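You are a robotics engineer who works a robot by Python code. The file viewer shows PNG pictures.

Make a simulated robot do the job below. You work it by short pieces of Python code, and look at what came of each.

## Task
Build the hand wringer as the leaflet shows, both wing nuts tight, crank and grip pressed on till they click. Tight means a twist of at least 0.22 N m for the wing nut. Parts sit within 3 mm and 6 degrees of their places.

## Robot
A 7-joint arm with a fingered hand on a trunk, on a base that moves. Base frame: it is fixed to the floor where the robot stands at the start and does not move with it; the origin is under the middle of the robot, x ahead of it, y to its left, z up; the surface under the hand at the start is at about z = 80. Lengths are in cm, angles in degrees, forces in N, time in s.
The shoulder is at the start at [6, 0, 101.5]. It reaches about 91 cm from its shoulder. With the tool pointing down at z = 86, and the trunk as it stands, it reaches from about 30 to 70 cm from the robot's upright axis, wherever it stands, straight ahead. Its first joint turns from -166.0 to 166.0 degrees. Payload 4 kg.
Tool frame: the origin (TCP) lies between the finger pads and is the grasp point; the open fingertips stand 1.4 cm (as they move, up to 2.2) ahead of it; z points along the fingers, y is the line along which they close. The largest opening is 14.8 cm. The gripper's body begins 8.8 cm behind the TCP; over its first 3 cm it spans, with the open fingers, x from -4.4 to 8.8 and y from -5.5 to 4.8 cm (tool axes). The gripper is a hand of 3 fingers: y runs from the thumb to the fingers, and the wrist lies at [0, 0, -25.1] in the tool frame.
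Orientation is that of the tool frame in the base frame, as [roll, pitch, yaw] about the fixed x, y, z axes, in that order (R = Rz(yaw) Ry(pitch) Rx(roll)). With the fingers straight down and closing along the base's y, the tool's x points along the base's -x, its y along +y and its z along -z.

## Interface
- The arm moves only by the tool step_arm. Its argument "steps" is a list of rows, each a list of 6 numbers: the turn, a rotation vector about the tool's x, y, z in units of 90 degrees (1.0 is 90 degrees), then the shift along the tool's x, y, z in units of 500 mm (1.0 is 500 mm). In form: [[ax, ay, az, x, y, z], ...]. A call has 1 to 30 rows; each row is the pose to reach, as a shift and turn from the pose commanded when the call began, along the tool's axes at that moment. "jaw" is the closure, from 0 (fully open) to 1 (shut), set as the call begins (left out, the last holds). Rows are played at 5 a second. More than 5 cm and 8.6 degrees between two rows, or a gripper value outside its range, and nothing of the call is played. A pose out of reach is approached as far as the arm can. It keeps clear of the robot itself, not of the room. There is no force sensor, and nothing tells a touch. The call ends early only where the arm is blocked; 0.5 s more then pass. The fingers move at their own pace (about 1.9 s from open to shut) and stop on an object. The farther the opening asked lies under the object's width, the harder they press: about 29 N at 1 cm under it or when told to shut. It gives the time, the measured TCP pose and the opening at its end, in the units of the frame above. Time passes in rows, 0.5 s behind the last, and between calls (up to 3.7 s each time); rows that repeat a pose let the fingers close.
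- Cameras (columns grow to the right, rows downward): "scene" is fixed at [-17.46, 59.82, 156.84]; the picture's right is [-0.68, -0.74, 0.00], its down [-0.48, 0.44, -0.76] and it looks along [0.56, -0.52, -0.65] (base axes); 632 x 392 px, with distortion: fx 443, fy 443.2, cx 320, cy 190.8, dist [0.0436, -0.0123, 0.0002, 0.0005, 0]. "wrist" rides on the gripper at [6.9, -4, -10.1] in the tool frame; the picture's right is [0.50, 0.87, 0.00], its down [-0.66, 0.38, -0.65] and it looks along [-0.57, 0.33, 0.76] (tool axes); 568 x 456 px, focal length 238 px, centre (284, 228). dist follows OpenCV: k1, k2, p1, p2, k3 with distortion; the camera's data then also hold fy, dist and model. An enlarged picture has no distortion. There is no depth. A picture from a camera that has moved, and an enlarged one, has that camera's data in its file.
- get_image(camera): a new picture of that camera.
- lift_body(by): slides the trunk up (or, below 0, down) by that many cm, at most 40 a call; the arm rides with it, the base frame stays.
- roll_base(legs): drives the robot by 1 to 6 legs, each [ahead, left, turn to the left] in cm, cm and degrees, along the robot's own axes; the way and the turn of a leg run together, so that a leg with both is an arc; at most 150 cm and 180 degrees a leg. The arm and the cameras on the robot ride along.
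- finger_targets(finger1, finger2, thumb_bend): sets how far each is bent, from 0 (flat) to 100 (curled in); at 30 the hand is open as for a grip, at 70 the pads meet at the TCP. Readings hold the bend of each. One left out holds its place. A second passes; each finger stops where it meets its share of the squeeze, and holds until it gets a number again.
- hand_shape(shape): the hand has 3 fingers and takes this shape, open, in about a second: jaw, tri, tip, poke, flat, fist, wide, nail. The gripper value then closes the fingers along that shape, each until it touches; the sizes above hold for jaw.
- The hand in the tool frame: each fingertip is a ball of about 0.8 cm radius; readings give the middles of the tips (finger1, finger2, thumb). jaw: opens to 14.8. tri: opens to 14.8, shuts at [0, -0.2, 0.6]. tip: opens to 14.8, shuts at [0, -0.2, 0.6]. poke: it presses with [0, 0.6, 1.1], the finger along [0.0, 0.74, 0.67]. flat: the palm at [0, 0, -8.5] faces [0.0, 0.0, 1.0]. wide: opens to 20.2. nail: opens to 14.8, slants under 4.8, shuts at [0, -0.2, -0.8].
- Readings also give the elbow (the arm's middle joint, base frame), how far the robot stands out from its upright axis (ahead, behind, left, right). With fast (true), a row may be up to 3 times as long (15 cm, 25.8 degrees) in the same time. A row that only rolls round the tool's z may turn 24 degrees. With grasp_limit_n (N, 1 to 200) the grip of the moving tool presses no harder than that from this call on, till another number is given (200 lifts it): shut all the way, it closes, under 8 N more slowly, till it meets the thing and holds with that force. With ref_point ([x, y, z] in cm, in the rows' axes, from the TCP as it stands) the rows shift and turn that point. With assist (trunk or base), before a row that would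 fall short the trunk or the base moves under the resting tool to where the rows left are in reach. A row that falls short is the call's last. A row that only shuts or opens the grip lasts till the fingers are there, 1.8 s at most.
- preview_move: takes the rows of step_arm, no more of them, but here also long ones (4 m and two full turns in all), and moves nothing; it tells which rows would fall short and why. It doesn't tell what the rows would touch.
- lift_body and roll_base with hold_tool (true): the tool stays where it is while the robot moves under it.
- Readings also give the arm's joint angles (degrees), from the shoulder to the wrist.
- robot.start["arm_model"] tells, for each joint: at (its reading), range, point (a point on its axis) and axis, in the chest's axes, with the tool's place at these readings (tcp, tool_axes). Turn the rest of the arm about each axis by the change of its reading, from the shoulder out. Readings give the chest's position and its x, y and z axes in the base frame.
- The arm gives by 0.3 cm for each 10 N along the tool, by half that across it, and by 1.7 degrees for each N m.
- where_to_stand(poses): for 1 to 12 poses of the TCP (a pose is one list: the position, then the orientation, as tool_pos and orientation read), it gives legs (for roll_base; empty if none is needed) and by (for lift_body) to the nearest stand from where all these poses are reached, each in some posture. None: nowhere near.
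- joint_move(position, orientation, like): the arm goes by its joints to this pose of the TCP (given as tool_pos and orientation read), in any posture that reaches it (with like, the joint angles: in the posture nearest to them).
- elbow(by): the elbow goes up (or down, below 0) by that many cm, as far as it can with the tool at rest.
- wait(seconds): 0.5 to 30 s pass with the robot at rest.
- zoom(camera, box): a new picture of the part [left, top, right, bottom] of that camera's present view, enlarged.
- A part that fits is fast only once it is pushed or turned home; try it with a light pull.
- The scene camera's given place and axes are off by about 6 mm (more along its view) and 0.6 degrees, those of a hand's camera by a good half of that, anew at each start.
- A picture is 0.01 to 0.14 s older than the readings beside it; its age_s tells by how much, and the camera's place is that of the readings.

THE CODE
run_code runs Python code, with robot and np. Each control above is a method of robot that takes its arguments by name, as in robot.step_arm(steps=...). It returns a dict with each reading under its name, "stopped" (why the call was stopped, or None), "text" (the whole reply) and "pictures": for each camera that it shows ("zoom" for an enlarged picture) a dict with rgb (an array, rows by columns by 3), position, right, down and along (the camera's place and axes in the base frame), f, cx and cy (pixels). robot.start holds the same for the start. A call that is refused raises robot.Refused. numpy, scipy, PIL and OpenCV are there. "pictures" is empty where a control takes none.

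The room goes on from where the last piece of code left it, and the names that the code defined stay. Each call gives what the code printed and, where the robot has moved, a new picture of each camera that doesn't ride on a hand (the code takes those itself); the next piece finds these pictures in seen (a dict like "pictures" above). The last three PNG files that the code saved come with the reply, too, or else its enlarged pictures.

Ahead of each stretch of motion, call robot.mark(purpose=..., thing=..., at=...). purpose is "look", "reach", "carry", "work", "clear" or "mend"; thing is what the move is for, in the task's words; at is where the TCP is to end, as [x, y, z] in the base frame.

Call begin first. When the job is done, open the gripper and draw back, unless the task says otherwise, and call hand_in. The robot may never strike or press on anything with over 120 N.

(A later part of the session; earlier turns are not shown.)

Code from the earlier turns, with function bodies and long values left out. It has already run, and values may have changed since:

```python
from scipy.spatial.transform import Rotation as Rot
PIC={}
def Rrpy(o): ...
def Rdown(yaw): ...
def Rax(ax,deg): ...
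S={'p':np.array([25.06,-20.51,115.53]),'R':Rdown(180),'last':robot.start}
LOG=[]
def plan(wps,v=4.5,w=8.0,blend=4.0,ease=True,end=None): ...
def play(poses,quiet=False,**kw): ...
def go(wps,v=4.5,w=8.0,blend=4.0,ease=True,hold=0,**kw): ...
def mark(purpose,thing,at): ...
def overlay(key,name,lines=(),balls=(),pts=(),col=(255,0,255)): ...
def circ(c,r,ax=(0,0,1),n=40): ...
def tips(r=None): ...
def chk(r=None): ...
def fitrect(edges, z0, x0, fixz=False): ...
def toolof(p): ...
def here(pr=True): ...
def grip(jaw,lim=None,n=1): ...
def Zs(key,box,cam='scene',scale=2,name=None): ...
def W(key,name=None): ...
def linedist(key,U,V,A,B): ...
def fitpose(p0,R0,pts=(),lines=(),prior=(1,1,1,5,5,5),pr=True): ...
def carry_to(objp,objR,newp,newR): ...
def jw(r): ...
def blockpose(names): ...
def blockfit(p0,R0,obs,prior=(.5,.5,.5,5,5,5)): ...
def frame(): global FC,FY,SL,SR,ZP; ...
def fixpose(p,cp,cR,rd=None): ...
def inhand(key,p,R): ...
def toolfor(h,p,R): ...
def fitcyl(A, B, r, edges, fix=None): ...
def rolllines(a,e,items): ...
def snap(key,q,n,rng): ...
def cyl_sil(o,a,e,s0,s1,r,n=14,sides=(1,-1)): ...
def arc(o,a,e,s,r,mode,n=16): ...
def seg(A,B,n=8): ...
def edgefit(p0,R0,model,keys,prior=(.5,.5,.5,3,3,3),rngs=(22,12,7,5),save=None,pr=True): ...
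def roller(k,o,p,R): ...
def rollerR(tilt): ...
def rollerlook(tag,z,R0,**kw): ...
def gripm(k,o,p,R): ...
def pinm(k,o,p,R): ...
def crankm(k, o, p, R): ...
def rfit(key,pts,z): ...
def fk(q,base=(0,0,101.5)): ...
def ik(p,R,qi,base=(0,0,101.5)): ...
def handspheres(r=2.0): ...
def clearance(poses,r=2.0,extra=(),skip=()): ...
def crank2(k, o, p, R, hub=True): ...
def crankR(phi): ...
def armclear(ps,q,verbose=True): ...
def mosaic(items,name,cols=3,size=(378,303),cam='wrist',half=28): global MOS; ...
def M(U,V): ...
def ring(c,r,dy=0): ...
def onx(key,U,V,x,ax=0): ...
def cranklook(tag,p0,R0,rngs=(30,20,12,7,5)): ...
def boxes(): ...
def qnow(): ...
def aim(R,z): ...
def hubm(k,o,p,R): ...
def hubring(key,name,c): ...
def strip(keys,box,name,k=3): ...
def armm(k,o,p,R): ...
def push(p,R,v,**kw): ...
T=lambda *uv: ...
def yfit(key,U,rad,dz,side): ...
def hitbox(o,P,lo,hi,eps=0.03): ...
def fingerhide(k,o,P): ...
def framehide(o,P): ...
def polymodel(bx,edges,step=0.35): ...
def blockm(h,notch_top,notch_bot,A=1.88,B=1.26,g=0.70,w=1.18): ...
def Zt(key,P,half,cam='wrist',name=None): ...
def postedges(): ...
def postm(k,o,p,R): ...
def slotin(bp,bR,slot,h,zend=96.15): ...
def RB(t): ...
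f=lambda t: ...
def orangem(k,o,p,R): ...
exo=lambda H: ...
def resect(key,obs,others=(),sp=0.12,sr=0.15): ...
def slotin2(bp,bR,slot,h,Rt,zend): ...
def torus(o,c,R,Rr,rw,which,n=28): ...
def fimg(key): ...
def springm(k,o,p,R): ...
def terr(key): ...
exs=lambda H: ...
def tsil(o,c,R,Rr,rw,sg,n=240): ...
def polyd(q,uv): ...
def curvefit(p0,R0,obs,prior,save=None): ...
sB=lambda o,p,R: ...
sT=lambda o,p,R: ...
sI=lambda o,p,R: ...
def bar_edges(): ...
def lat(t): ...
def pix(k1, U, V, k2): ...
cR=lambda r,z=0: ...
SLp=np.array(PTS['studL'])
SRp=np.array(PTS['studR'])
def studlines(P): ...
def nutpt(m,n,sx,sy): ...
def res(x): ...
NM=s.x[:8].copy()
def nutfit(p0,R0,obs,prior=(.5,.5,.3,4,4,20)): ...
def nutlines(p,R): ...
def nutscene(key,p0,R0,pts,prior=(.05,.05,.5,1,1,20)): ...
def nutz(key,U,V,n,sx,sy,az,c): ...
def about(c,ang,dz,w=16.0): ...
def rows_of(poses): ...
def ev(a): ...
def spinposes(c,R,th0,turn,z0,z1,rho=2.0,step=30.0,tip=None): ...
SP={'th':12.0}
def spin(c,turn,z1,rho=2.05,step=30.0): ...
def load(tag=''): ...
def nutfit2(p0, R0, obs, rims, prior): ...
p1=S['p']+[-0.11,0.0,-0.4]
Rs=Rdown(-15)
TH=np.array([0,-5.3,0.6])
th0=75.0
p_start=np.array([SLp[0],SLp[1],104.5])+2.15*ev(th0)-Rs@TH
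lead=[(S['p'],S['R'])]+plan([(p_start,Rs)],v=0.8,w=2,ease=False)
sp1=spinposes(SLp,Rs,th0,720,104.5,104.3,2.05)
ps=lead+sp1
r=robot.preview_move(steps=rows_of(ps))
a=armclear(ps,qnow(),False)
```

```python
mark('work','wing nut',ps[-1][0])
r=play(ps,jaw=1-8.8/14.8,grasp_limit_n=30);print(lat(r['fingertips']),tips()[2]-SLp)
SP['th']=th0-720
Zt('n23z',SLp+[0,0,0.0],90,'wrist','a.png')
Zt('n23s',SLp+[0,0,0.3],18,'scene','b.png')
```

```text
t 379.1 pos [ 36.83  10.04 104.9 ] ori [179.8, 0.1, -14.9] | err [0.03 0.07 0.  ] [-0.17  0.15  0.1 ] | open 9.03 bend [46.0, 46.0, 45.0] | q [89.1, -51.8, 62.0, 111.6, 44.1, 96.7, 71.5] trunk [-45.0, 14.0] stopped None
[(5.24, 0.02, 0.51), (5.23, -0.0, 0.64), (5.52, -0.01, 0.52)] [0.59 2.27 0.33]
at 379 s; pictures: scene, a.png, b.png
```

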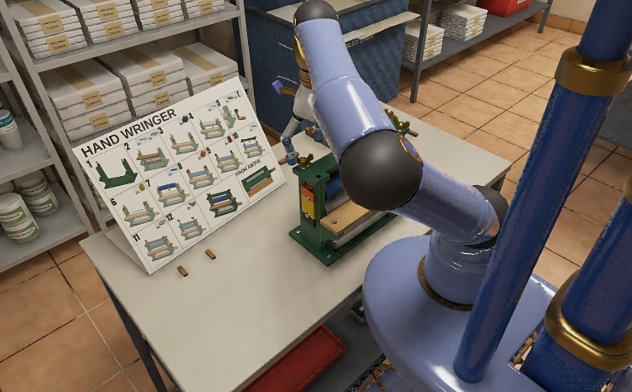

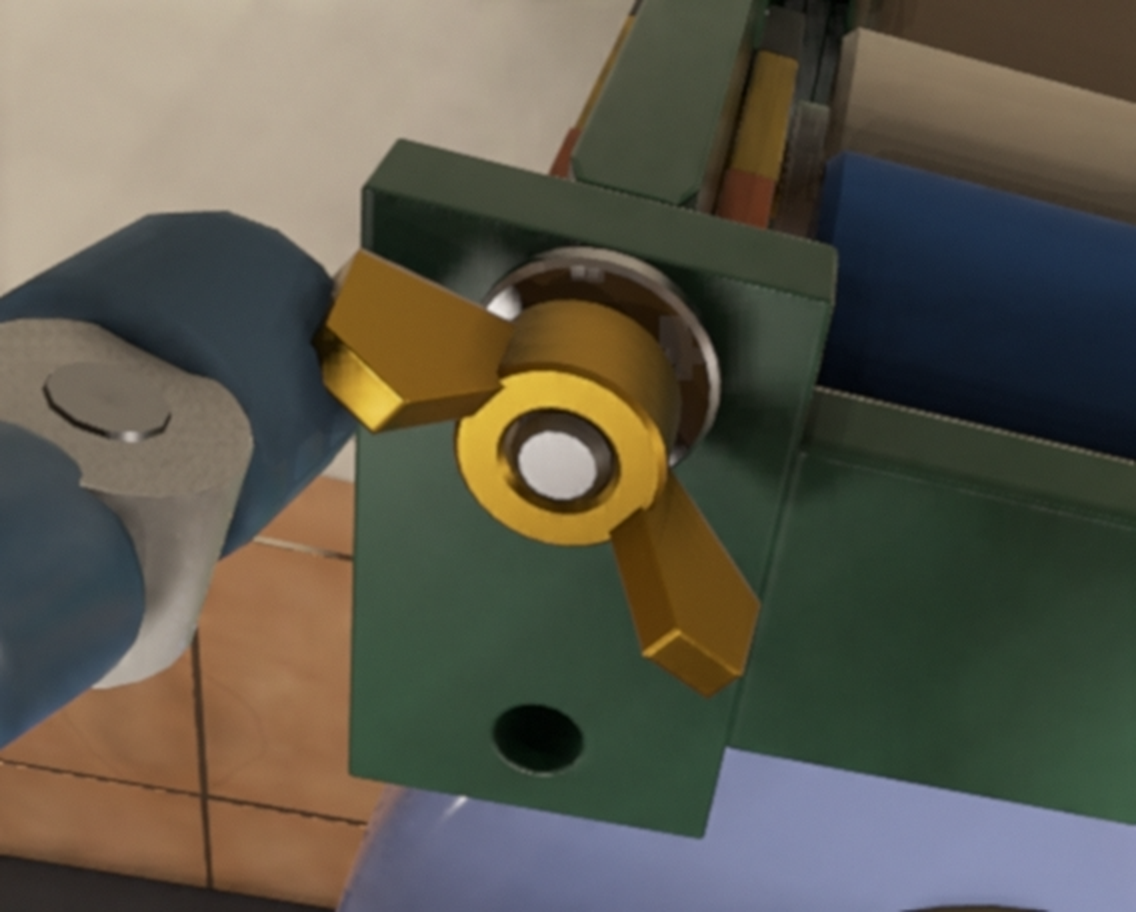

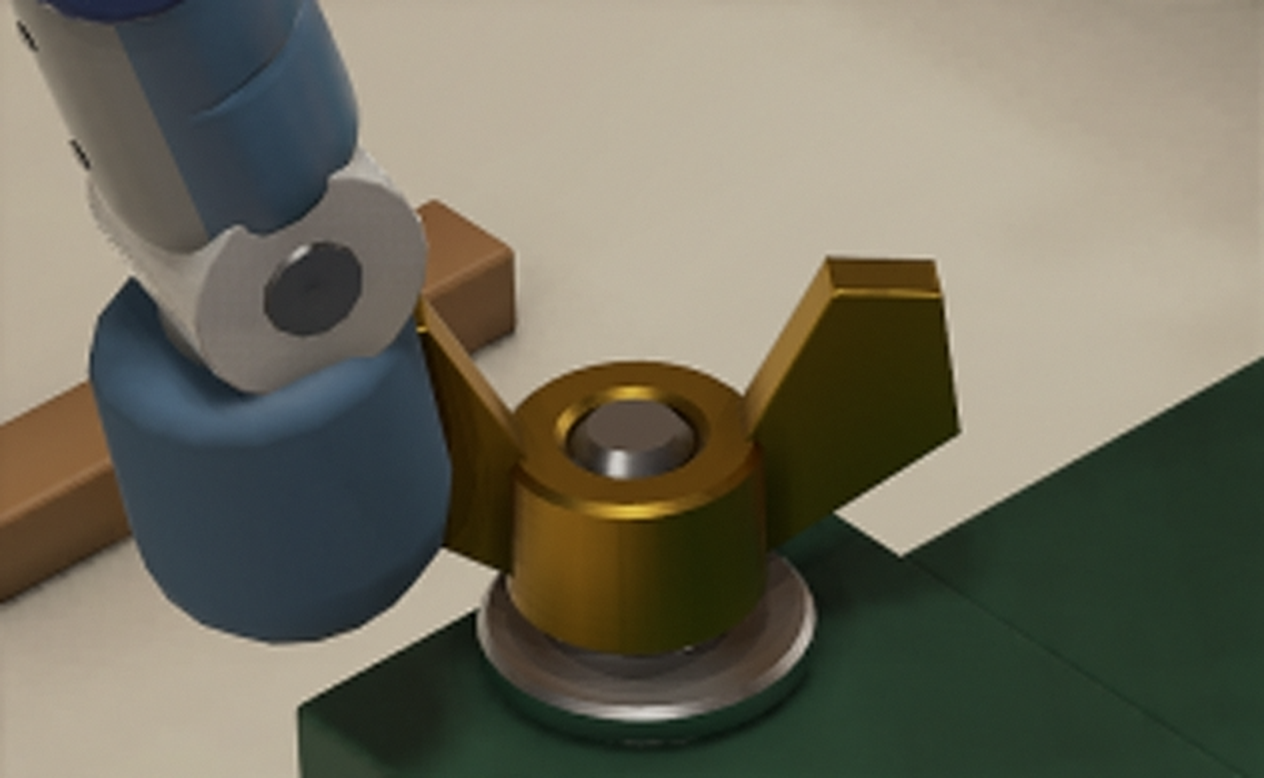

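```python
TH=np.array([0,-5.5,0.55])
mark('work','wing nut',[36.8,9.97,104.65])
lag=spin(SLp,660,104.11,rho=2.08,step=30)
load('after')
print(tips()[2]-SLp)
W('n24','a.png')
```

```text
t 383.9 th -1305.0 tip lag along the circle 0.24 radial -0.33 dz 0.01 thumb (5.21, 0.06, 0.55) 46.0 tool err [ 0.08 -0.1   0.03]
after arm give [-0.06 -0.05  0.02] -> N 5.0 | twist [-0.22 -0.04 -0.  ] | thumb (5.21, 0.06, 0.55) 46.0 chest [ 0.01 -0.01  0.01]
[-1.41  1.07  0.09]
at 384 s; pictures: scene, a.png
```

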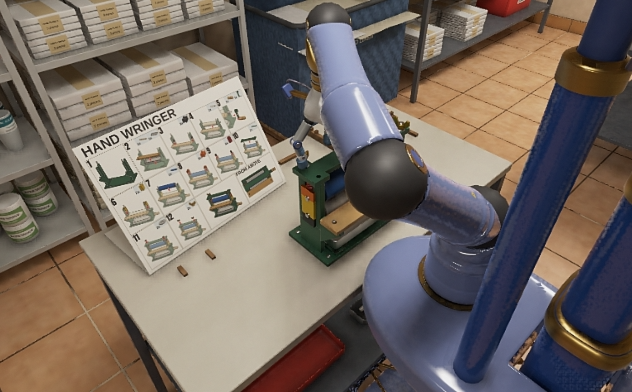

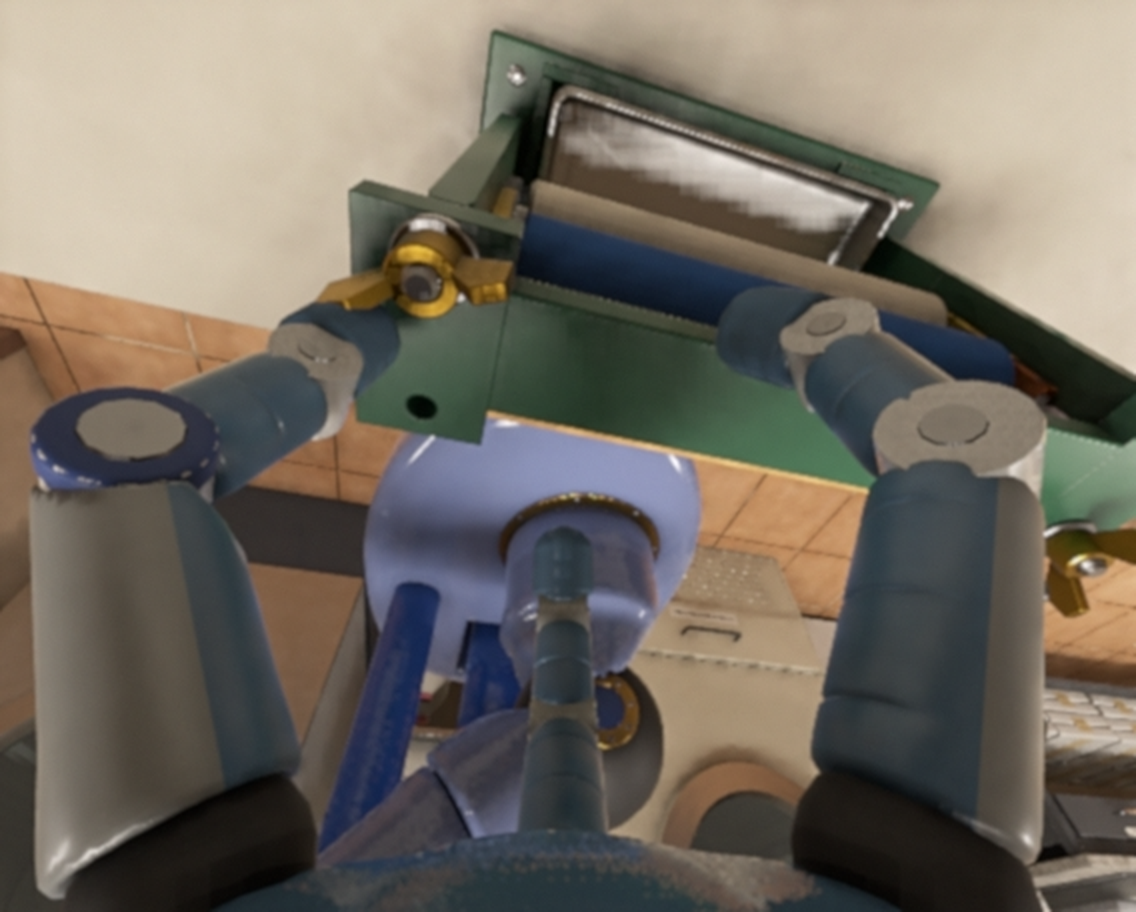

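```python
Zt('n24z',SLp+[0,0,-0.5],60,'wrist','b.png')
print(NM)
```

```text
[2.1  1.12 2.01 2.22 1.31 2.32 0.19 1.21]
at 384 s; pictures: b.png
```

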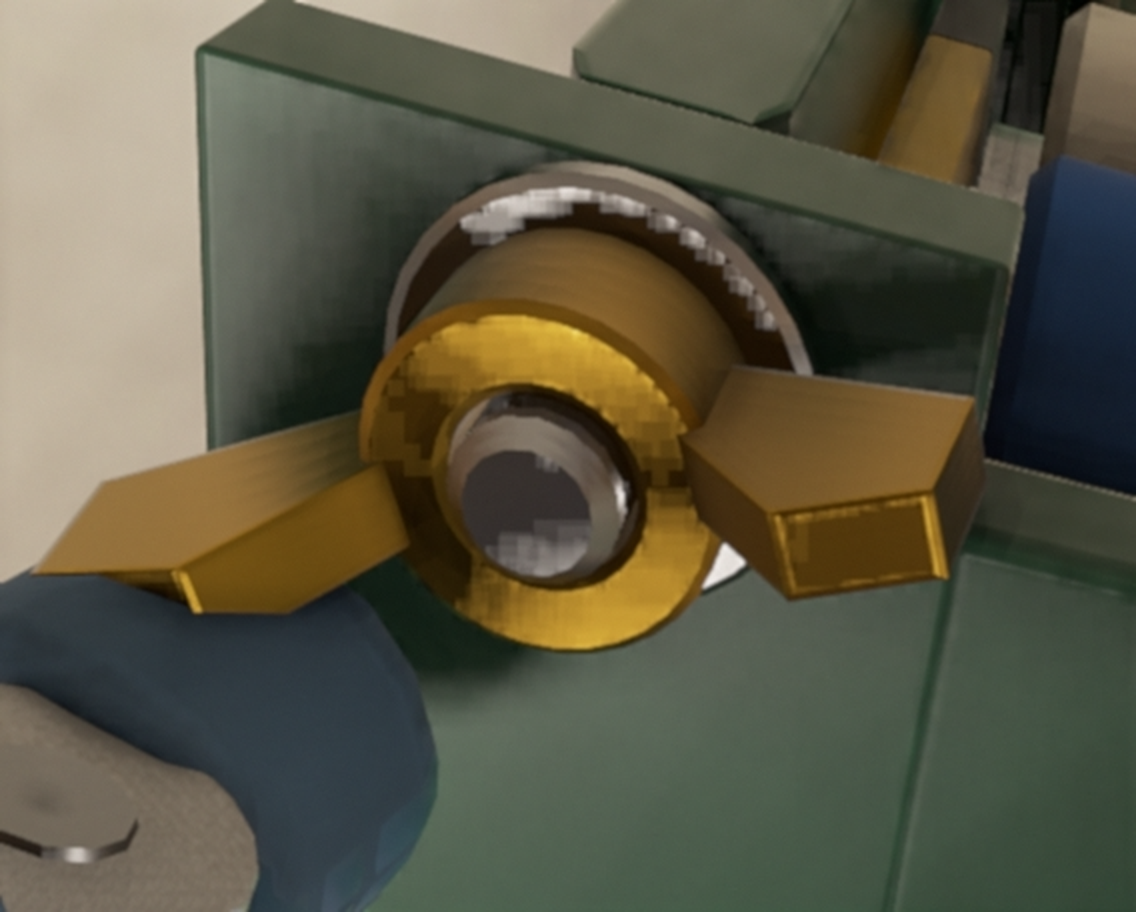

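```python
obs=[('n24z',[('D',-1,-1,772,512),('C',-1,-1,932,495),('B',-1,-1,973,398),('D',-1,1,790,598),('C',-1,1,947,577),('D',1,-1,177,570),('C',1,-1,35,572),('B',1,-1,100,483),('D',1,1,197,612)])]
res=nutfit(np.array([SLp[0],SLp[1],102.52]),Rax([0,0,1],108),obs,prior=(.5,.5,.3,1,1,20))
print(res)
print(tips()[2]-SLp)
```

```text
pos [ 37.62  13.21 102.47] rpy [  0.35  -0.14 109.13] delta [-0.03  0.1  -0.05  0.03  0.38  1.13] sd [0.04 0.03 0.07 0.72 0.79 0.44] 
 res [-0.2 -0.1  0.  -0.7 -0.2  0.5 -0.1 -0.  -0.1 -0.1 -0.3 -1.4 -0.9 -1.1  0.1 -1.4  1.5  4.4]
(array([ 37.62,  13.21, 102.47]), array([[-0.33, -0.94,  0.01],
       [ 0.94, -0.33, -0.  ],
       [ 0.  ,  0.01,  1.  ]]))
[-1.41  1.07  0.09]
at 384 s; pictures: none, as the robot has not moved
```

```python
for i in range(3):
    lag=spin(SLp,45,104.08,rho=2.15,step=23)
    load();print('thumb rel',(tips()[2]-SLp).round(2))
    if lag>0.45: break
Zt('n25z',SLp+[0,0,-0.5],70,'wrist','b.png')
```

```text
t 384.9 th -1350.0 tip lag along the circle 0.07 radial -0.19 dz -0.03 thumb (5.36, 0.06, 0.59) 45.0 tool err [-0.08 -0.04  0.02]
 arm give [-0.1   0.01 -0.01] -> N 7.0 | twist [-0.1   0.03  0.1 ] | thumb (5.36, 0.06, 0.59) 45.0 chest [-0.01 -0.01  0.01]
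thumb rel [-0.07  1.96  0.02]
t 385.8 th -1395.0 tip lag along the circle -0.01 radial -0.17 dz -0.13 thumb (5.36, 0.06, 0.59) 45.0 tool err [-0.1   0.02 -0.08]
 arm give [-0.14  0.   -0.07] -> N 9.0 | twist [-0.07  0.12  0.4 ] | thumb (5.36, 0.06, 0.59) 45.0 chest [-0.03 -0.02  0.01]
thumb rel [ 1.4   1.4  -0.08]
t 386.7 th -1440.0 tip lag along the circle 0.52 radial -0.35 dz -0.07 thumb (5.78, -0.08, 0.59) 44.0 tool err [-0.27  0.21 -0.05]
 arm give [-0.21  0.2  -0.07] -> N 20.0 | twist [0.22 0.05 0.7 ] | thumb (5.78, -0.08, 0.59) 44.0 chest [-0.07 -0.03  0.02]
thumb rel [ 1.8   0.52 -0.02]
at 387 s; pictures: scene, b.png
```

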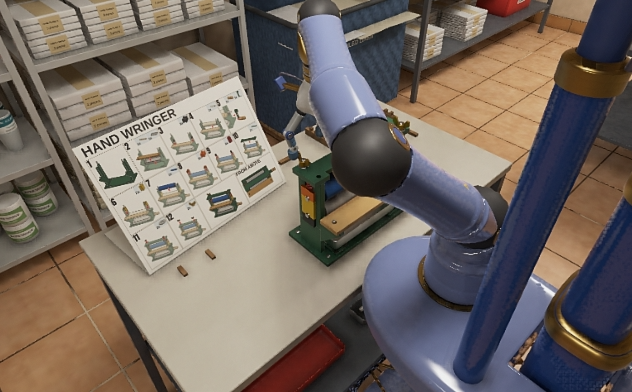

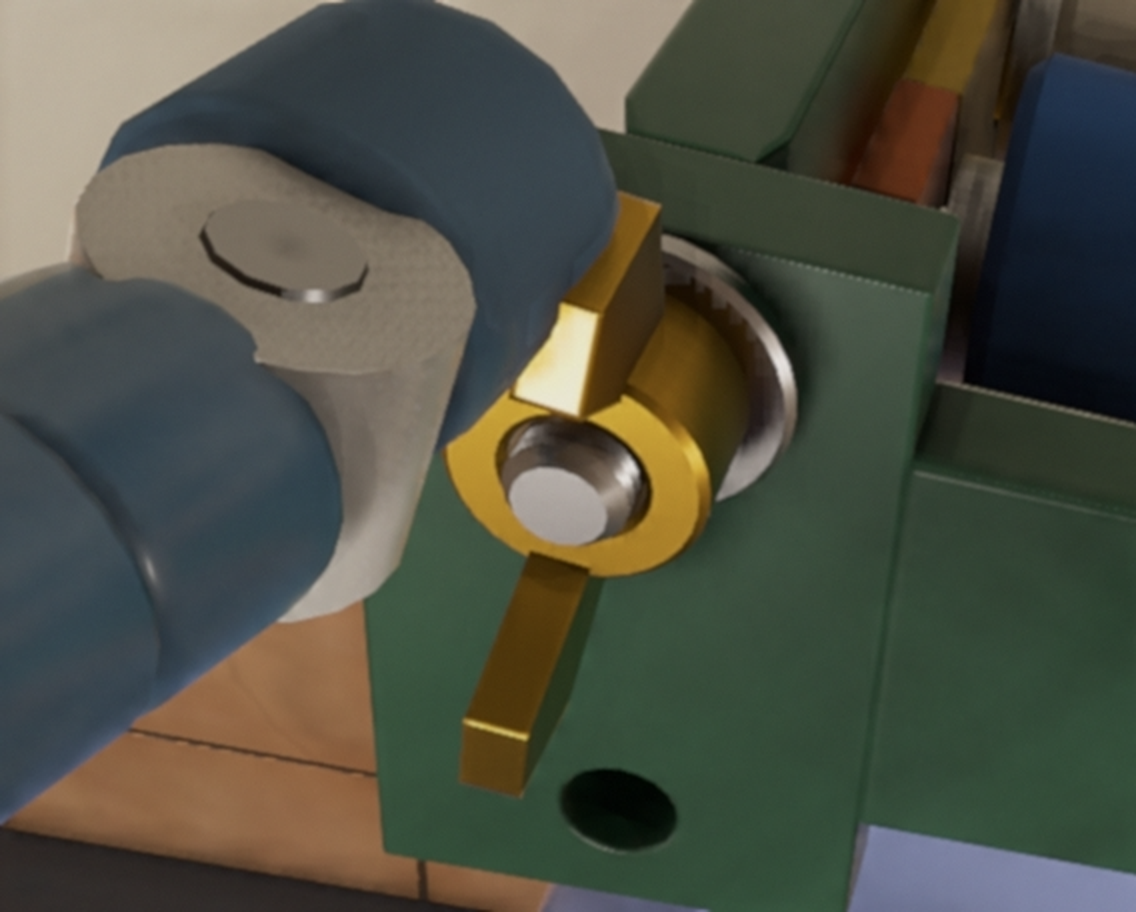

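```python
p=S['p']+np.array([-0.42,-0.62,0.0])
mark('work','wing nut',p)
r=play([(S['p']+np.array([-0.18,-0.32,0.0]),S['R']),(p,S['R'])],quiet=True)
load();t=tips()[2]-SLp;print('thumb rel',t.round(2),np.degrees(np.arctan2(t[1],t[0])).round(1),np.hypot(t[0],t[1]).round(2),'cmd',(S['p']+S['R']@TH-SLp).round(2),r['tool_pos'],S['p'])
Zt('n26z',SLp+[0,0,-0.5],70,'wrist','b.png')
```

```text
arm give [ 0.01  0.37 -0.02] -> N 25.0 | twist [-0.05 -0.19  0.4 ] | thumb (5.73, -0.07, 0.63) 45.0 chest [-0.1   0.02  0.01]
thumb rel [ 1.8   0.08 -0.08] 2.4 1.81 cmd [ 1.73 -0.62  0.05] [38.07, 7.62, 104.58] [ 37.95   7.17 104.63]
at 388 s; pictures: scene, b.png
```

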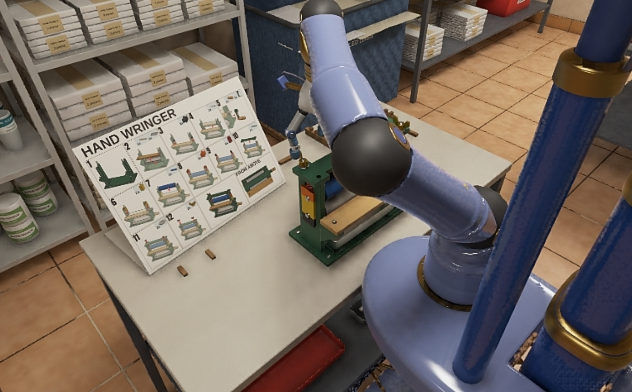

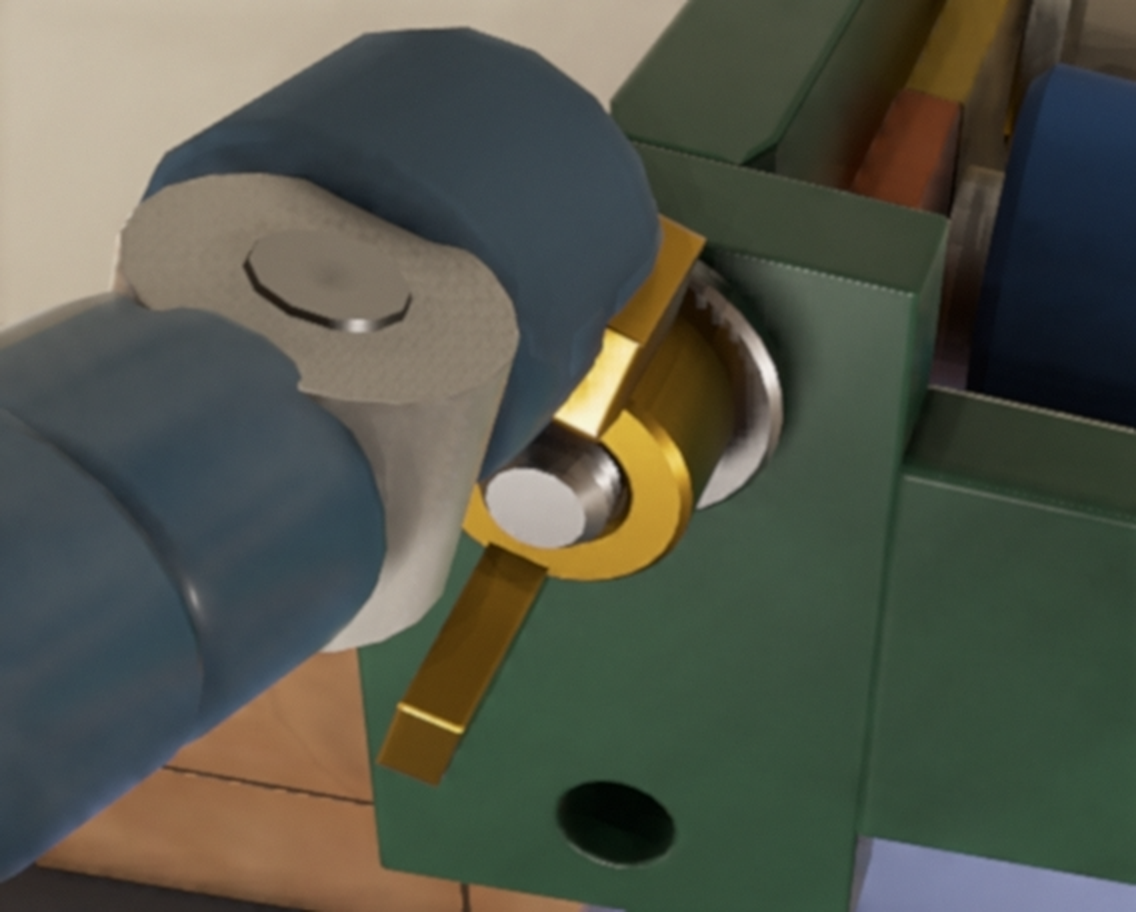

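```python
for i in range(len(LOG)-34,len(LOG)):
    p_,R_,r=LOG[i]
    if 'joint angles' not in r: continue
    a,B,_=fk(np.array(r['joint angles']));e=(a-p_)-np.array([0.06,-0.07,0.08])
    w=np.degrees(Rot.from_matrix(Rrpy(r['orientation'])@R_.T).as_rotvec())
    t=tips(r)
    print(i,r['clock'],r['shape'],'p',p_.round(2),'yaw',round(r['orientation'][2]),'give',e.round(2),'toolerr',(np.array(r['tool_pos'])-p_).round(2),'tw',w[2].round(2),'th',lat(r['fingertips'])[2],r['bend'][2],'chest',np.degrees(Rot.from_matrix(np.array(r['chest axes']).T).as_rotvec()).round(2),'relR',(t[2]-SRp).round(2) if p_[1]<0 else (t[2]-SLp).round(2))
```

```text
126 310.3 nail p [ 45.44 -17.59  82.16] yaw 60 give [-0.1   0.12 -0.13] toolerr [ 0.   -0.   -0.06] tw 0.1 th (1.71, -0.11, -0.91) 58.0 chest [0.   0.01 0.  ] relR [ 10.87  -4.94 -21.03]
127 313.3 nail p [ 33.14 -11.92 104.34] yaw 95 give [-0.06 -0.03  0.03] toolerr [ 0.01 -0.03  0.06] tw 0.2 th (1.71, -0.11, -0.91) 58.0 chest [-0.01  0.01  0.  ] relR [-1.58 -0.33  1.28]
128 314.7 nail p [ 33.04 -11.79 103.19] yaw 95 give [-0.08 -0.01  0.07] toolerr [-0.09 -0.12  0.02] tw 0.2 th (1.71, -0.11, -0.91) 58.0 chest [0. 0. 0.] relR [-1.78 -0.29  0.09]
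129 315.4 nail p [ 33.04 -11.79 102.29] yaw 95 give [-0.06  0.02  0.07] toolerr [-0.04 -0.01 -0.06] tw 0.1 th (1.71, -0.11, -0.91) 58.0 chest [0.   0.01 0.  ] relR [-1.72 -0.17 -0.89]
130 316.7 nail p [ 33.04 -11.79 102.29] yaw 95 give [-0.06  0.02  0.07] toolerr [-0.05 -0.01 -0.02] tw 0.1 th (2.44, 0.05, -0.8) 54.0 chest [-0.01  0.    0.  ] relR [-2.48 -0.08 -0.97]
131 319.9 nail p [ 44.8  -40.07  85.23] yaw 170 give [ 0.07 -0.01 -0.12] toolerr [ 0.01 -0.12 -0.09] tw 0.04 th (2.44, 0.05, -0.8) 54.0 chest [ 0.01 -0.01  0.  ] relR [ 11.3  -30.69 -18.09]
132 321.4 nail p [ 44.79 -40.13  81.63] yaw 170 give [-0.1  -0.   -0.09] toolerr [-0.05  0.08  0.02] tw 0.26 th (3.33, 0.02, -0.72) 49.0 chest [0.01 0.01 0.  ] relR [ 11.09 -31.43 -21.66]
133 326.6 jaw p [ 44.79 -40.13  81.63] yaw 170 give [-0.06  0.09 -0.02] toolerr [-0.05  0.08  0.03] tw 0.26 th (1.86, 0.03, 0.43) 62.0 chest [0.01 0.01 0.  ] relR [ 11.34 -29.98 -22.8 ]
134 327.9 jaw p [ 44.79 -40.13  84.63] yaw 170 give [ 0.05  0.06 -0.05] toolerr [ 0.11 -0.14  0.01] tw 0.16 th (1.86, 0.03, 0.43) 62.0 chest [0.01 0.01 0.  ] relR [ 11.5  -30.2  -19.82]
135 331.4 jaw p [ 33.01 -11.35 105.94] yaw -146 give [ 0.01  0.11 -0.02] toolerr [-0.03  0.01  0.04] tw -0.16 th (1.86, 0.03, 0.43) 62.0 chest [-0.01  0.01 -0.  ] relR [ 0.92 -1.02  1.48]
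136 332.9 jaw p [ 32.93 -11.23 104.95] yaw -147 give [-0.04  0.    0.02] toolerr [0.03 0.01 0.01] tw -0.14 th (2.0, 0.02, 0.44) 62.0 chest [-0.01  0.    0.  ] relR [ 0.98 -1.03  0.49]
137 333.6 jaw p [ 32.93 -11.23 104.45] yaw -147 give [-0.05  0.09 -0.08] toolerr [ 0.05  0.08 -0.09] tw -0.14 th (2.0, 0.02, 0.44) 62.0 chest [0.   0.01 0.  ] relR [ 1.   -0.96 -0.11]
138 334.4 jaw p [ 32.91 -11.27 104.03] yaw -147 give [-0.01  0.05  0.13] toolerr [0.02 0.07 0.09] tw -0.12 th (2.0, 0.02, 0.44) 62.0 chest [-0.01 -0.01  0.  ] relR [ 0.95 -1.01 -0.34]
139 338.9 jaw p [ 32.43 -11.68 103.95] yaw -87 give [-0.02  0.03  0.09] toolerr [0.08 0.05 0.09] tw -0.32 th (1.9, 0.01, 0.4) 62.0 chest [-0.02 -0.02  0.  ] relR [ 1.38  0.32 -0.38]
140 346.4 jaw p [ 29.79 -11.76 104.8 ] yaw -87 give [-0.13 -0.01  0.08] toolerr [-0.07 -0.05  0.06] tw 0.2 th (5.48, 0.0, 0.6) 45.0 chest [-0.02 -0.01  0.01] relR [2.16 0.41 0.21]
141 349.7 jaw p [ 29.37 -13.16 104.68] yaw -86 give [-0.   -0.01 -0.01] toolerr [ 0.02 -0.01  0.01] tw 0.3 th (5.63, -0.02, 0.5) 45.0 chest [-0.02  0.01  0.01] relR [ 1.98 -0.92  0.14]
142 350.7 jaw p [ 28.16 -14.16 104.65] yaw -87 give [ 0.06  0.05 -0.05] toolerr [ 0.13  0.05 -0.06] tw 0.0 th (5.28, 0.0, 0.67) 46.0 chest [-0.01  0.02  0.  ] relR [ 0.53 -1.92 -0.11]
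143 351.6 jaw p [ 26.6  -14.01 104.65] yaw -87 give [ 0.13 -0.08  0.04] toolerr [ 0.28 -0.13 -0.02] tw -0.1 th (5.43, 0.01, 0.64) 45.0 chest [ 0.01  0.05 -0.01] relR [-0.73 -1.97 -0.03]
144 352.5 jaw p [ 25.6  -12.79 104.65] yaw -88 give [ 0.23 -0.32  0.05] toolerr [ 0.39 -0.61  0.05] tw -1.2 th (5.59, -0.01, 0.58) 45.0 chest [ 0.07  0.07 -0.03] relR [-1.45 -1.31  0.08]
145 353.4 jaw p [ 25.43 -12.32 104.65] yaw -88 give [ 0.05 -0.42  0.03] toolerr [ 0.23 -0.65 -0.02] tw -1.7 th (4.8, 0.01, 0.57) 49.0 chest [ 0.08  0.04 -0.01] relR [-2.57 -0.97  0.04]
146 354.6 jaw p [ 25.72 -14.   108.25] yaw -87 give [-0.   -0.11 -0.07] toolerr [ 0.1  -0.19 -0.07] tw 0.1 th (5.16, 0.02, 0.57) 47.0 chest [-0.01  0.    0.  ] relR [-2.06 -2.02  3.58]
147 359.3 jaw p [ 45.05 -11.6   85.63] yaw 50 give [-0.2   0.02  0.02] toolerr [-0.12 -0.08  0.16] tw -0.26 th (2.54, 0.0, 0.58) 61.0 chest [-0.01  0.01  0.  ] relR [  9.94   1.83 -18.81]
148 360.9 jaw p [ 45.14 -11.68  81.6 ] yaw 50 give [-0.12  0.03  0.04] toolerr [-0.08 -0.06 -0.01] tw -0.28 th (2.54, 0.0, 0.58) 61.0 chest [0.   0.01 0.  ] relR [ 10.07   1.77 -23.01]
149 363.5 fingers p [ 45.14 -11.68  84.6 ] yaw 50 give [-0.14  0.    0.05] toolerr [ 0.08 -0.1   0.06] tw -0.28 th (1.12, 0.03, 0.5) 67.0 chest [-0.01  0.01  0.  ] relR [ 11.34   0.85 -19.87]
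150 366.9 fingers p [ 37.32  13.11 106.33] yaw 108 give [-0.1   0.01 -0.03] toolerr [ 0.01 -0.14 -0.03] tw -0.11 th (1.14, -0.05, 0.67) 68.0 chest [-0.01  0.01 -0.  ] relR [-1.3  -0.55  1.49]
151 368.4 fingers p [ 37.21  13.11 105.28] yaw 108 give [-0.12  0.01 -0.04] toolerr [-0.06 -0.   -0.03] tw -0.11 th (1.14, -0.05, 0.67) 68.0 chest [-0.01  0.    0.  ] relR [-1.48 -0.41  0.44]
152 369.2 fingers p [ 37.23  13.11 104.43] yaw 108 give [-0.05 -0.01  0.12] toolerr [-0.12 -0.04  0.06] tw -0.11 th (1.14, -0.05, 0.67) 68.0 chest [ 0.   -0.02  0.  ] relR [-1.52 -0.45 -0.32]
153 371.3 fingers p [ 37.88  13.45 104.39] yaw -15 give [ 0.02  0.04 -0.13] toolerr [ 0.01 -0.05 -0.04] tw 0.09 th (1.21, 0.0, 0.6) 68.0 chest [-0.01 -0.02 -0.  ] relR [ 0.51  1.41 -0.4 ]
154 379.1 jaw p [ 36.8    9.97 104.9 ] yaw -15 give [-0.14  0.11 -0.02] toolerr [0.03 0.07 0.  ] tw 0.1 th (5.52, -0.01, 0.52) 45.0 chest [-0.01  0.01  0.01] relR [0.59 2.27 0.33]
155 383.9 jaw p [ 34.75   9.26 104.66] yaw -15 give [-0.06 -0.05  0.02] toolerr [ 0.08 -0.1   0.03] tw -0.0 th (5.21, 0.06, 0.55) 46.0 chest [ 0.01 -0.01  0.01] relR [-1.41  1.07  0.09]
156 384.9 jaw p [ 36.22   9.94 104.63] yaw -15 give [-0.1   0.01 -0.01] toolerr [-0.08 -0.04  0.02] tw 0.1 th (5.36, 0.06, 0.59) 45.0 chest [-0.01 -0.01  0.01] relR [-0.07  1.96  0.02]
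157 385.8 jaw p [ 37.74   9.31 104.63] yaw -15 give [-0.14  0.   -0.07] toolerr [-0.1   0.02 -0.08] tw 0.4 th (5.36, 0.06, 0.59) 45.0 chest [-0.03 -0.02  0.01] relR [ 1.4   1.4  -0.08]
158 386.7 jaw p [ 38.37   7.79 104.63] yaw -14 give [-0.21  0.2  -0.07] toolerr [-0.27  0.21 -0.05] tw 0.7 th (5.78, -0.08, 0.59) 44.0 chest [-0.07 -0.03  0.02] relR [ 1.8   0.52 -0.02]
159 387.8 jaw p [ 37.95   7.17 104.63] yaw -15 give [ 0.01  0.37 -0.02] toolerr [ 0.12  0.45 -0.05] tw 0.4 th (5.73, -0.07, 0.63) 45.0 chest [-0.1   0.02  0.01] relR [ 1.8   0.08 -0.08]
at 388 s; pictures: none, as the robot has not moved
```

```python
p=S['p']+np.array([-0.14,-0.30,0.0])
mark('work','wing nut',p)
r=play([(p,S['R'])],quiet=True)
load();t=tips()[2]-SLp;print('thumb rel',t.round(2),np.degrees(np.arctan2(t[1],t[0])).round(1),np.hypot(t[0],t[1]).round(2),'cmd',(S['p']+S['R']@TH-SLp).round(2),r['tool_pos'],S['p'])
Zt('n27z',SLp+[0,0,-0.5],70,'wrist','b.png')
```

```text
arm give [ 0.07  0.45 -0.04] -> N 30.0 | twist [ 0.05 -0.22  0.2 ] | thumb (5.73, -0.07, 0.63) 45.0 chest [-0.12  0.03  0.02]
thumb rel [ 1.89 -0.09 -0.1 ] -2.6 1.9 cmd [ 1.59 -0.92  0.05] [38.14, 7.46, 104.55] [ 37.81   6.87 104.63]
at 388 s; pictures: scene, b.png
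```

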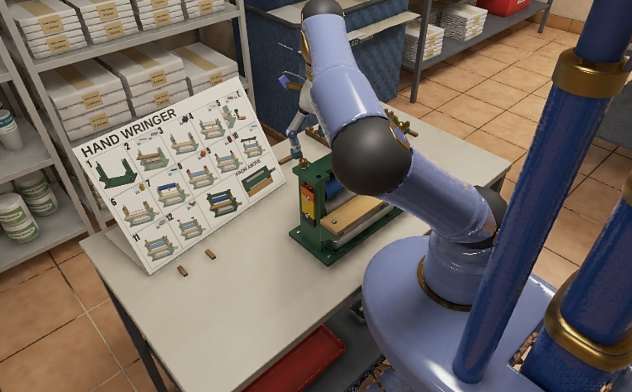

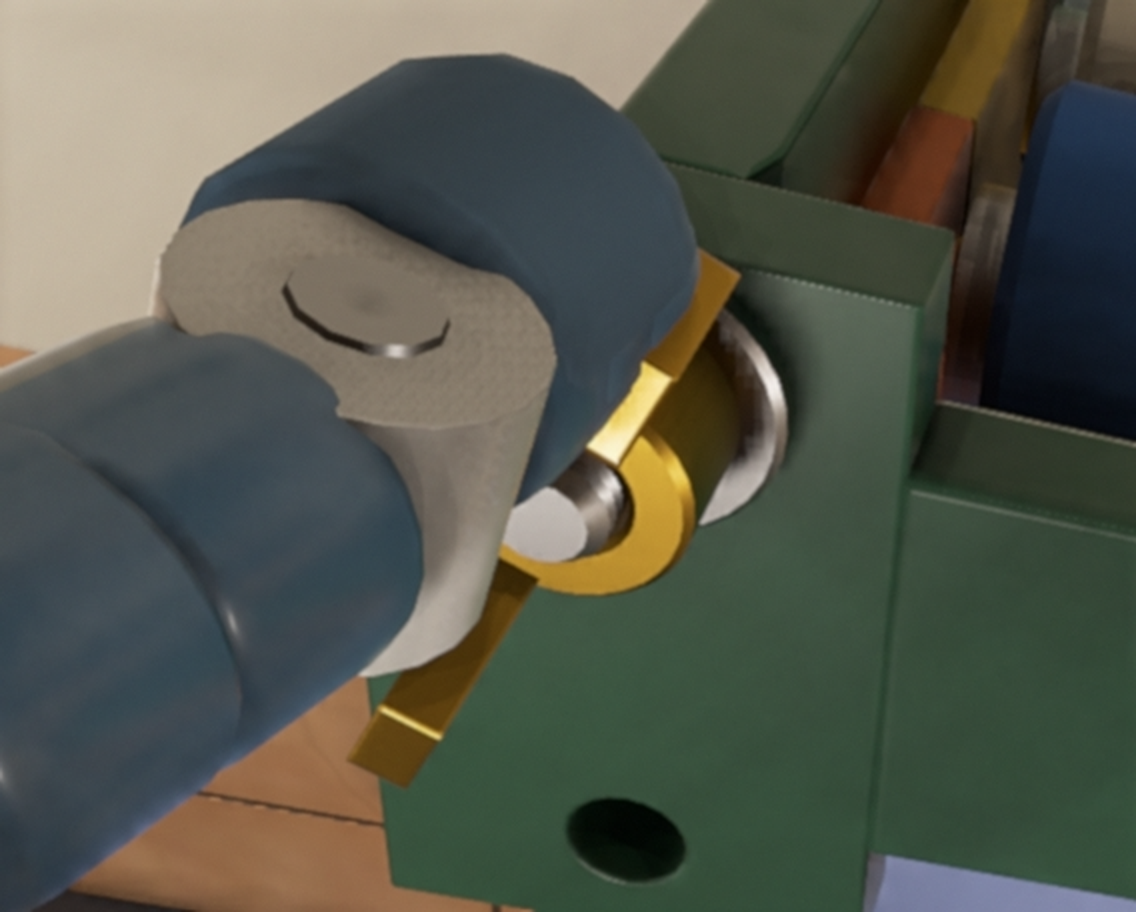

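```python
p0_=S['p'].copy();Rs=S['R'].copy()
for end in [(36,2,121),(34,-4,122),(38,-2,122)]:
    wps=[(p0_+[0.7,1.3,0.1],Rs),(p0_+[0.7,1.3,5.0],Rs),(np.array(end,float),Rs)]
    ps=plan(wps,3.5,8.0,1.0,True)
    pr=robot.preview_move(steps=rows_of(ps))
    print(end,len(ps),pr['text'][:300])
    try:
        ac=armclear(ps,qnow(),False);print(ac if not isinstance(ac,list) else [np.round(a[2],1) for a in ac])
    except Exception as e: print('ac',e)
print(np.array([p-p0_ for p,_ in ps]).round(2))
```

```text
(36, 2, 121) 7 every row is in reach
fingertips at the last pose, as now bent (base frame): [[39.7, -1.7, 120.4], [31.0, 0.6, 120.4], [37.5, 7.5, 120.4]]
[np.float64(16.2), np.float64(16.2), np.float64(16.2), np.float64(16.2), np.float64(16.2), np.float64(16.2), np.float64(16.2)]
(34, -4, 122) 8 every row is in reach
fingertips at the last pose, as now bent (base frame): [[37.7, -7.7, 121.4], [29.0, -5.4, 121.4], [35.5, 1.5, 121.4]]
[np.float64(16.2), np.float64(16.2), np.float64(16.2), np.float64(16.2), np.float64(16.2), np.float64(16.2), np.float64(16.2), np.float64(16.2)]
(38, -2, 122) 8 every row is in reach
fingertips at the last pose, as now bent (base frame): [[41.7, -5.7, 121.4], [33.0, -3.4, 121.4], [39.5, 3.5, 121.4]]
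[np.float64(16.2), np.float64(16.2), np.float64(16.2), np.float64(16.2), np.float64(16.2), np.float64(16.2), np.float64(16.2), np.float64(16.2)]
[[ 0.69  1.29  0.59]
 [ 0.7   1.3   3.74]
 [ 0.64  0.04  6.53]
 [ 0.54 -1.96  8.96]
 [ 0.44 -3.96 11.4 ]
 [ 0.33 -5.97 13.84]
 [ 0.23 -7.97 16.27]
 [ 0.19 -8.87 17.37]]
at 388 s; pictures: scene
```

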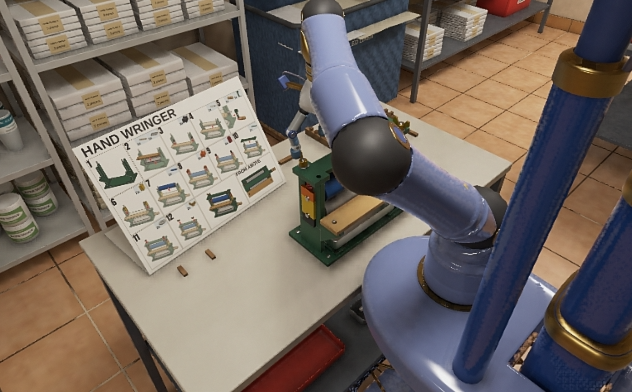

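```python
Zs('fin0',[200,60,460,300],'scene',name='a.png')
k=[k for k in PIC if 'dist' in PIC[k] or PIC[k]['rgb'].shape[:2]==(392,632)][:3];print(k)
sc=seen['scene']
def pj(P):
    d=np.array(P)-np.array(sc['position']);z=d@np.array(sc['along']);return np.round([sc['cx']+sc['f']*(d@np.array(sc['right']))/z,sc['cy']+sc['f']*(d@np.array(sc['down']))/z]),round(sc['f']*6/z)
for end in [(38,-2,122),(44,-2,122),(44,6,122),(44,-10,122),(42,0,128),(48,0,120)]:
    wps=[(p0_+[0.7,1.3,0.1],Rs),(p0_+[0.7,1.3,5.0],Rs),(np.array(end,float),Rs)]
    ps=plan(wps,3.5,8.0,1.0,True);ac=armclear(ps,qnow(),False);a=ac[-1]
    print(end,a[0],a[1],a[3],a[4],pj(a[3]),pj(a[4]))
print(pj(S['last']['elbow']))
```

```text
[]
(38, -2, 122) [110. -31.  63.  79.  30. 114.  67.] 0.0 [ 15.  14. 131.] [ 38.  -2. 147.] (array([409.,  71.]), 45) (array([ 371., -102.]), 38)
(44, -2, 122) [128. -31.  81.  66.  34. 115.  73.] 0.0 [ 19.  11. 131.] [ 44.  -2. 147.] (array([400.,  56.]), 43) (array([ 344., -106.]), 37)
(44, 6, 122) [117. -31.  83.  65.  34. 115.  86.] 0.0 [ 17.  13. 131.] [ 44.   6. 147.] (array([402.,  64.]), 44) (array([ 307., -102.]), 39)
(44, -10, 122) [143. -30.  86.  63.  34. 115.  63.] 0.0 [ 22.   7. 131.] [ 44. -10. 147.] (array([402.,  42.]), 40) (array([ 377., -110.]), 35)
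(42, 0, 128) [154.  -8. 147.  56.   5. 115. 101.] 1.25 [ 14.   2. 134.] [ 41.   0. 152.] (array([471.,  28.]), 43) (array([ 350., -143.]), 40)
(48, 0, 120) [134. -36.  86.  61.  40. 115.  76.] 0.0 [ 22.  12. 129.] [ 48.   0. 145.] (array([378.,  65.]), 41) (array([318., -93.]), 35)
(array([374., 157.]), 49)
at 388 s; pictures: a.png
```

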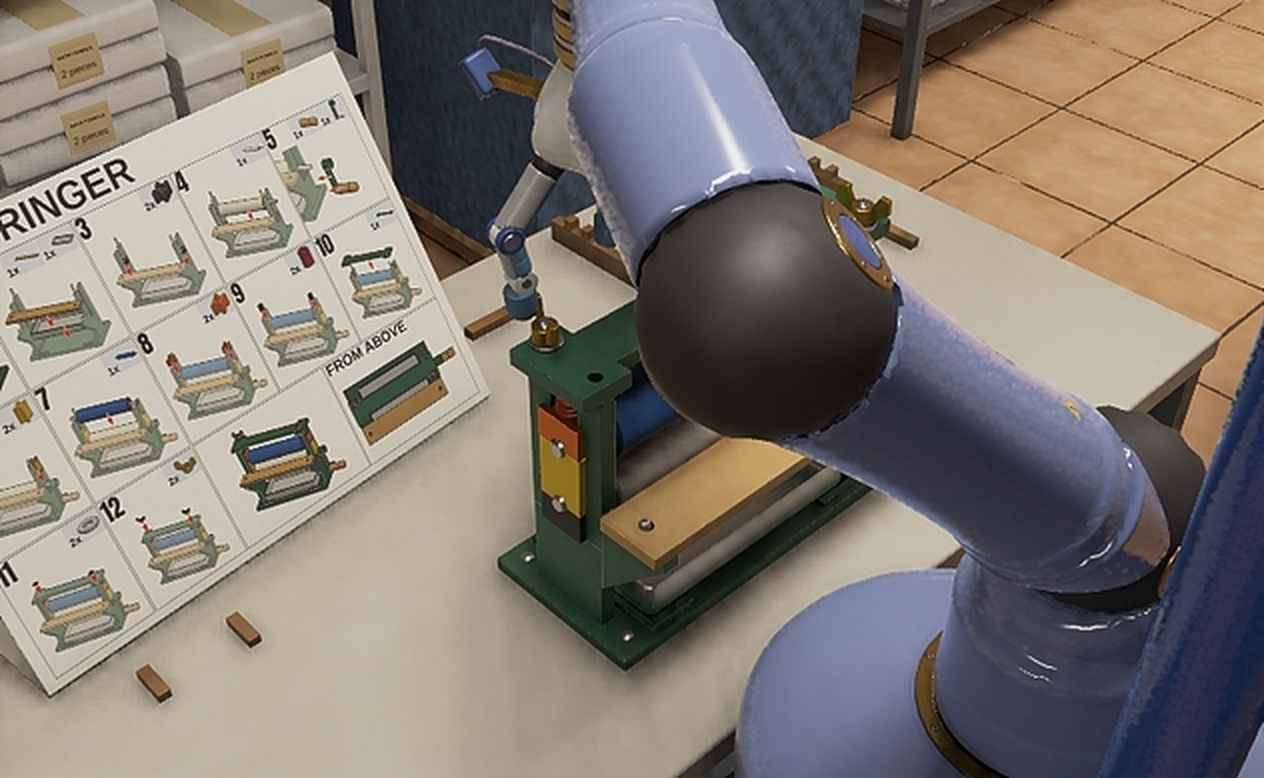

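```python
end=np.array([43.,-2,121])
mark('clear','wing nut',end)
ps=[(p0_+[0.7,1.3,0.1],Rs)]
keep=S['p'].copy();S['p']=ps[0][0].copy()
ps+=plan([(p0_+[1.0,1.5,5.5],Rs),(end,Rs)],3.8,8.0,2.0,True)
S['p']=keep
print(np.array([p-p0_ for p,_ in ps]).round(2))
r=play(ps,jaw=0.0)
W('fin1','a.png')
Zs('fin2',[250,100,450,280],'scene',name='b.png')
```

```text
[[ 0.7   1.3   0.1 ]
 [ 0.81  1.37  2.  ]
 [ 1.12  1.13  5.41]
 [ 1.98 -0.92  8.04]
 [ 2.91 -3.23 10.45]
 [ 3.84 -5.53 12.87]
 [ 4.77 -7.84 15.28]
 [ 5.19 -8.87 16.37]]
t 390.6 pos [ 42.91  -2.06 121.05] ori [179.9, 0.0, -15.0] | err [-0.09 -0.06  0.05] [-0.1   0.03  0.  ] | open 14.74 bend [30.0, 30.0, 30.0] | q [121.6, -28.8, 79.4, 71.2, 30.5, 111.4, 73.5] trunk [-45.0, 14.0] stopped None
at 391 s; pictures: scene, a.png, b.png
```

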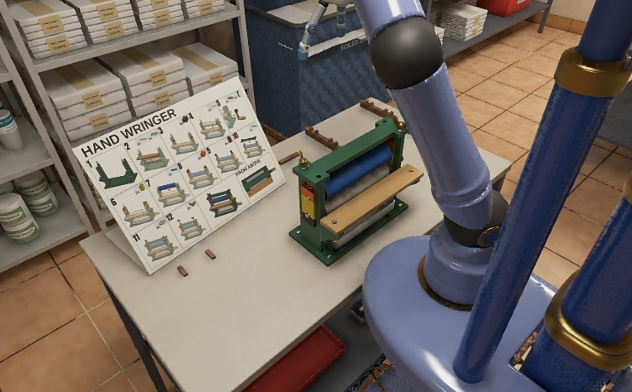

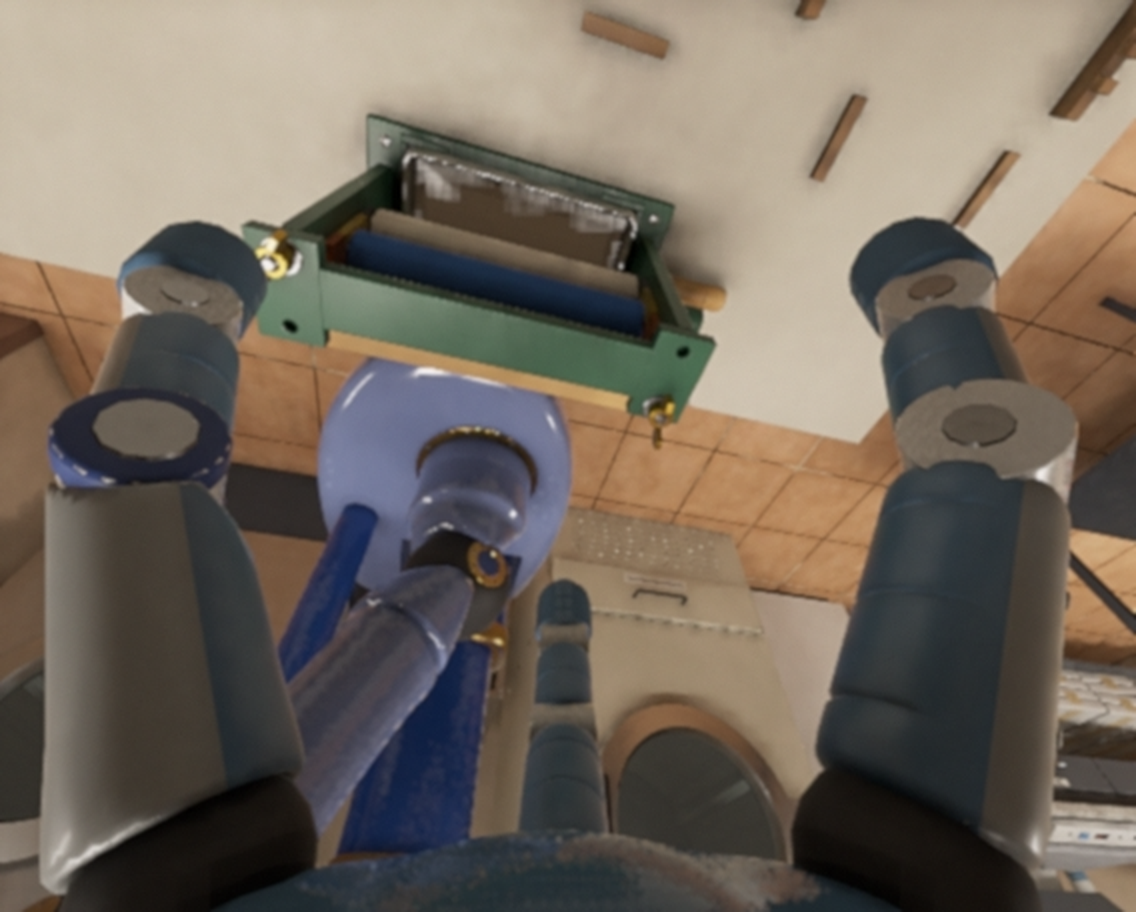

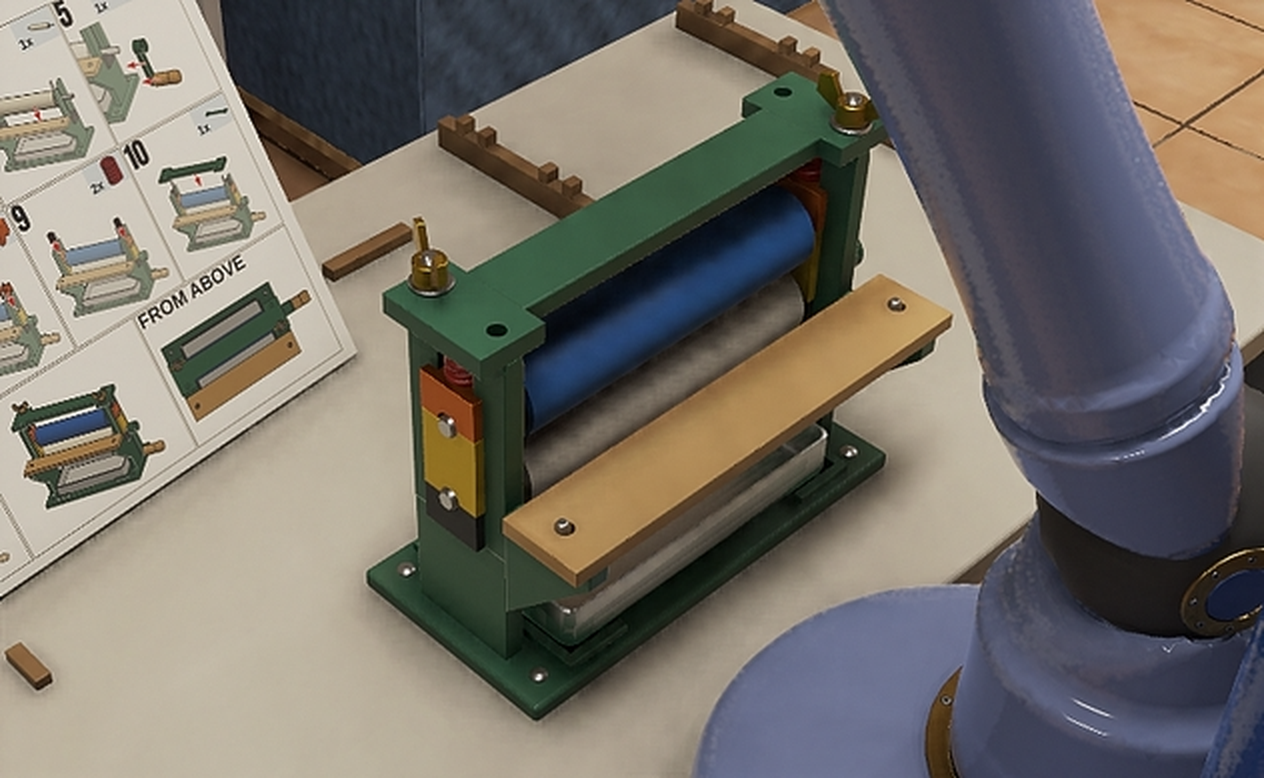

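```python
from PIL import Image
Zs('fin3',[290,110,400,220],'wrist',name='a.png')
s0=robot.start['pictures']['scene']['rgb'];s1=robot.get_image(camera='scene')['pictures']['scene']['rgb']
def cr(s): return np.array(Image.fromarray(s).crop((60,60,310,290)).resize((750,690),Image.LANCZOS))
Image.fromarray(np.hstack([cr(s0),cr(s1)])).save('b.png')
Zs('fin4',[190,155,290,225],'scene',name='c.png')
```

```text
at 391 s; pictures: a.png, b.png, c.png
```

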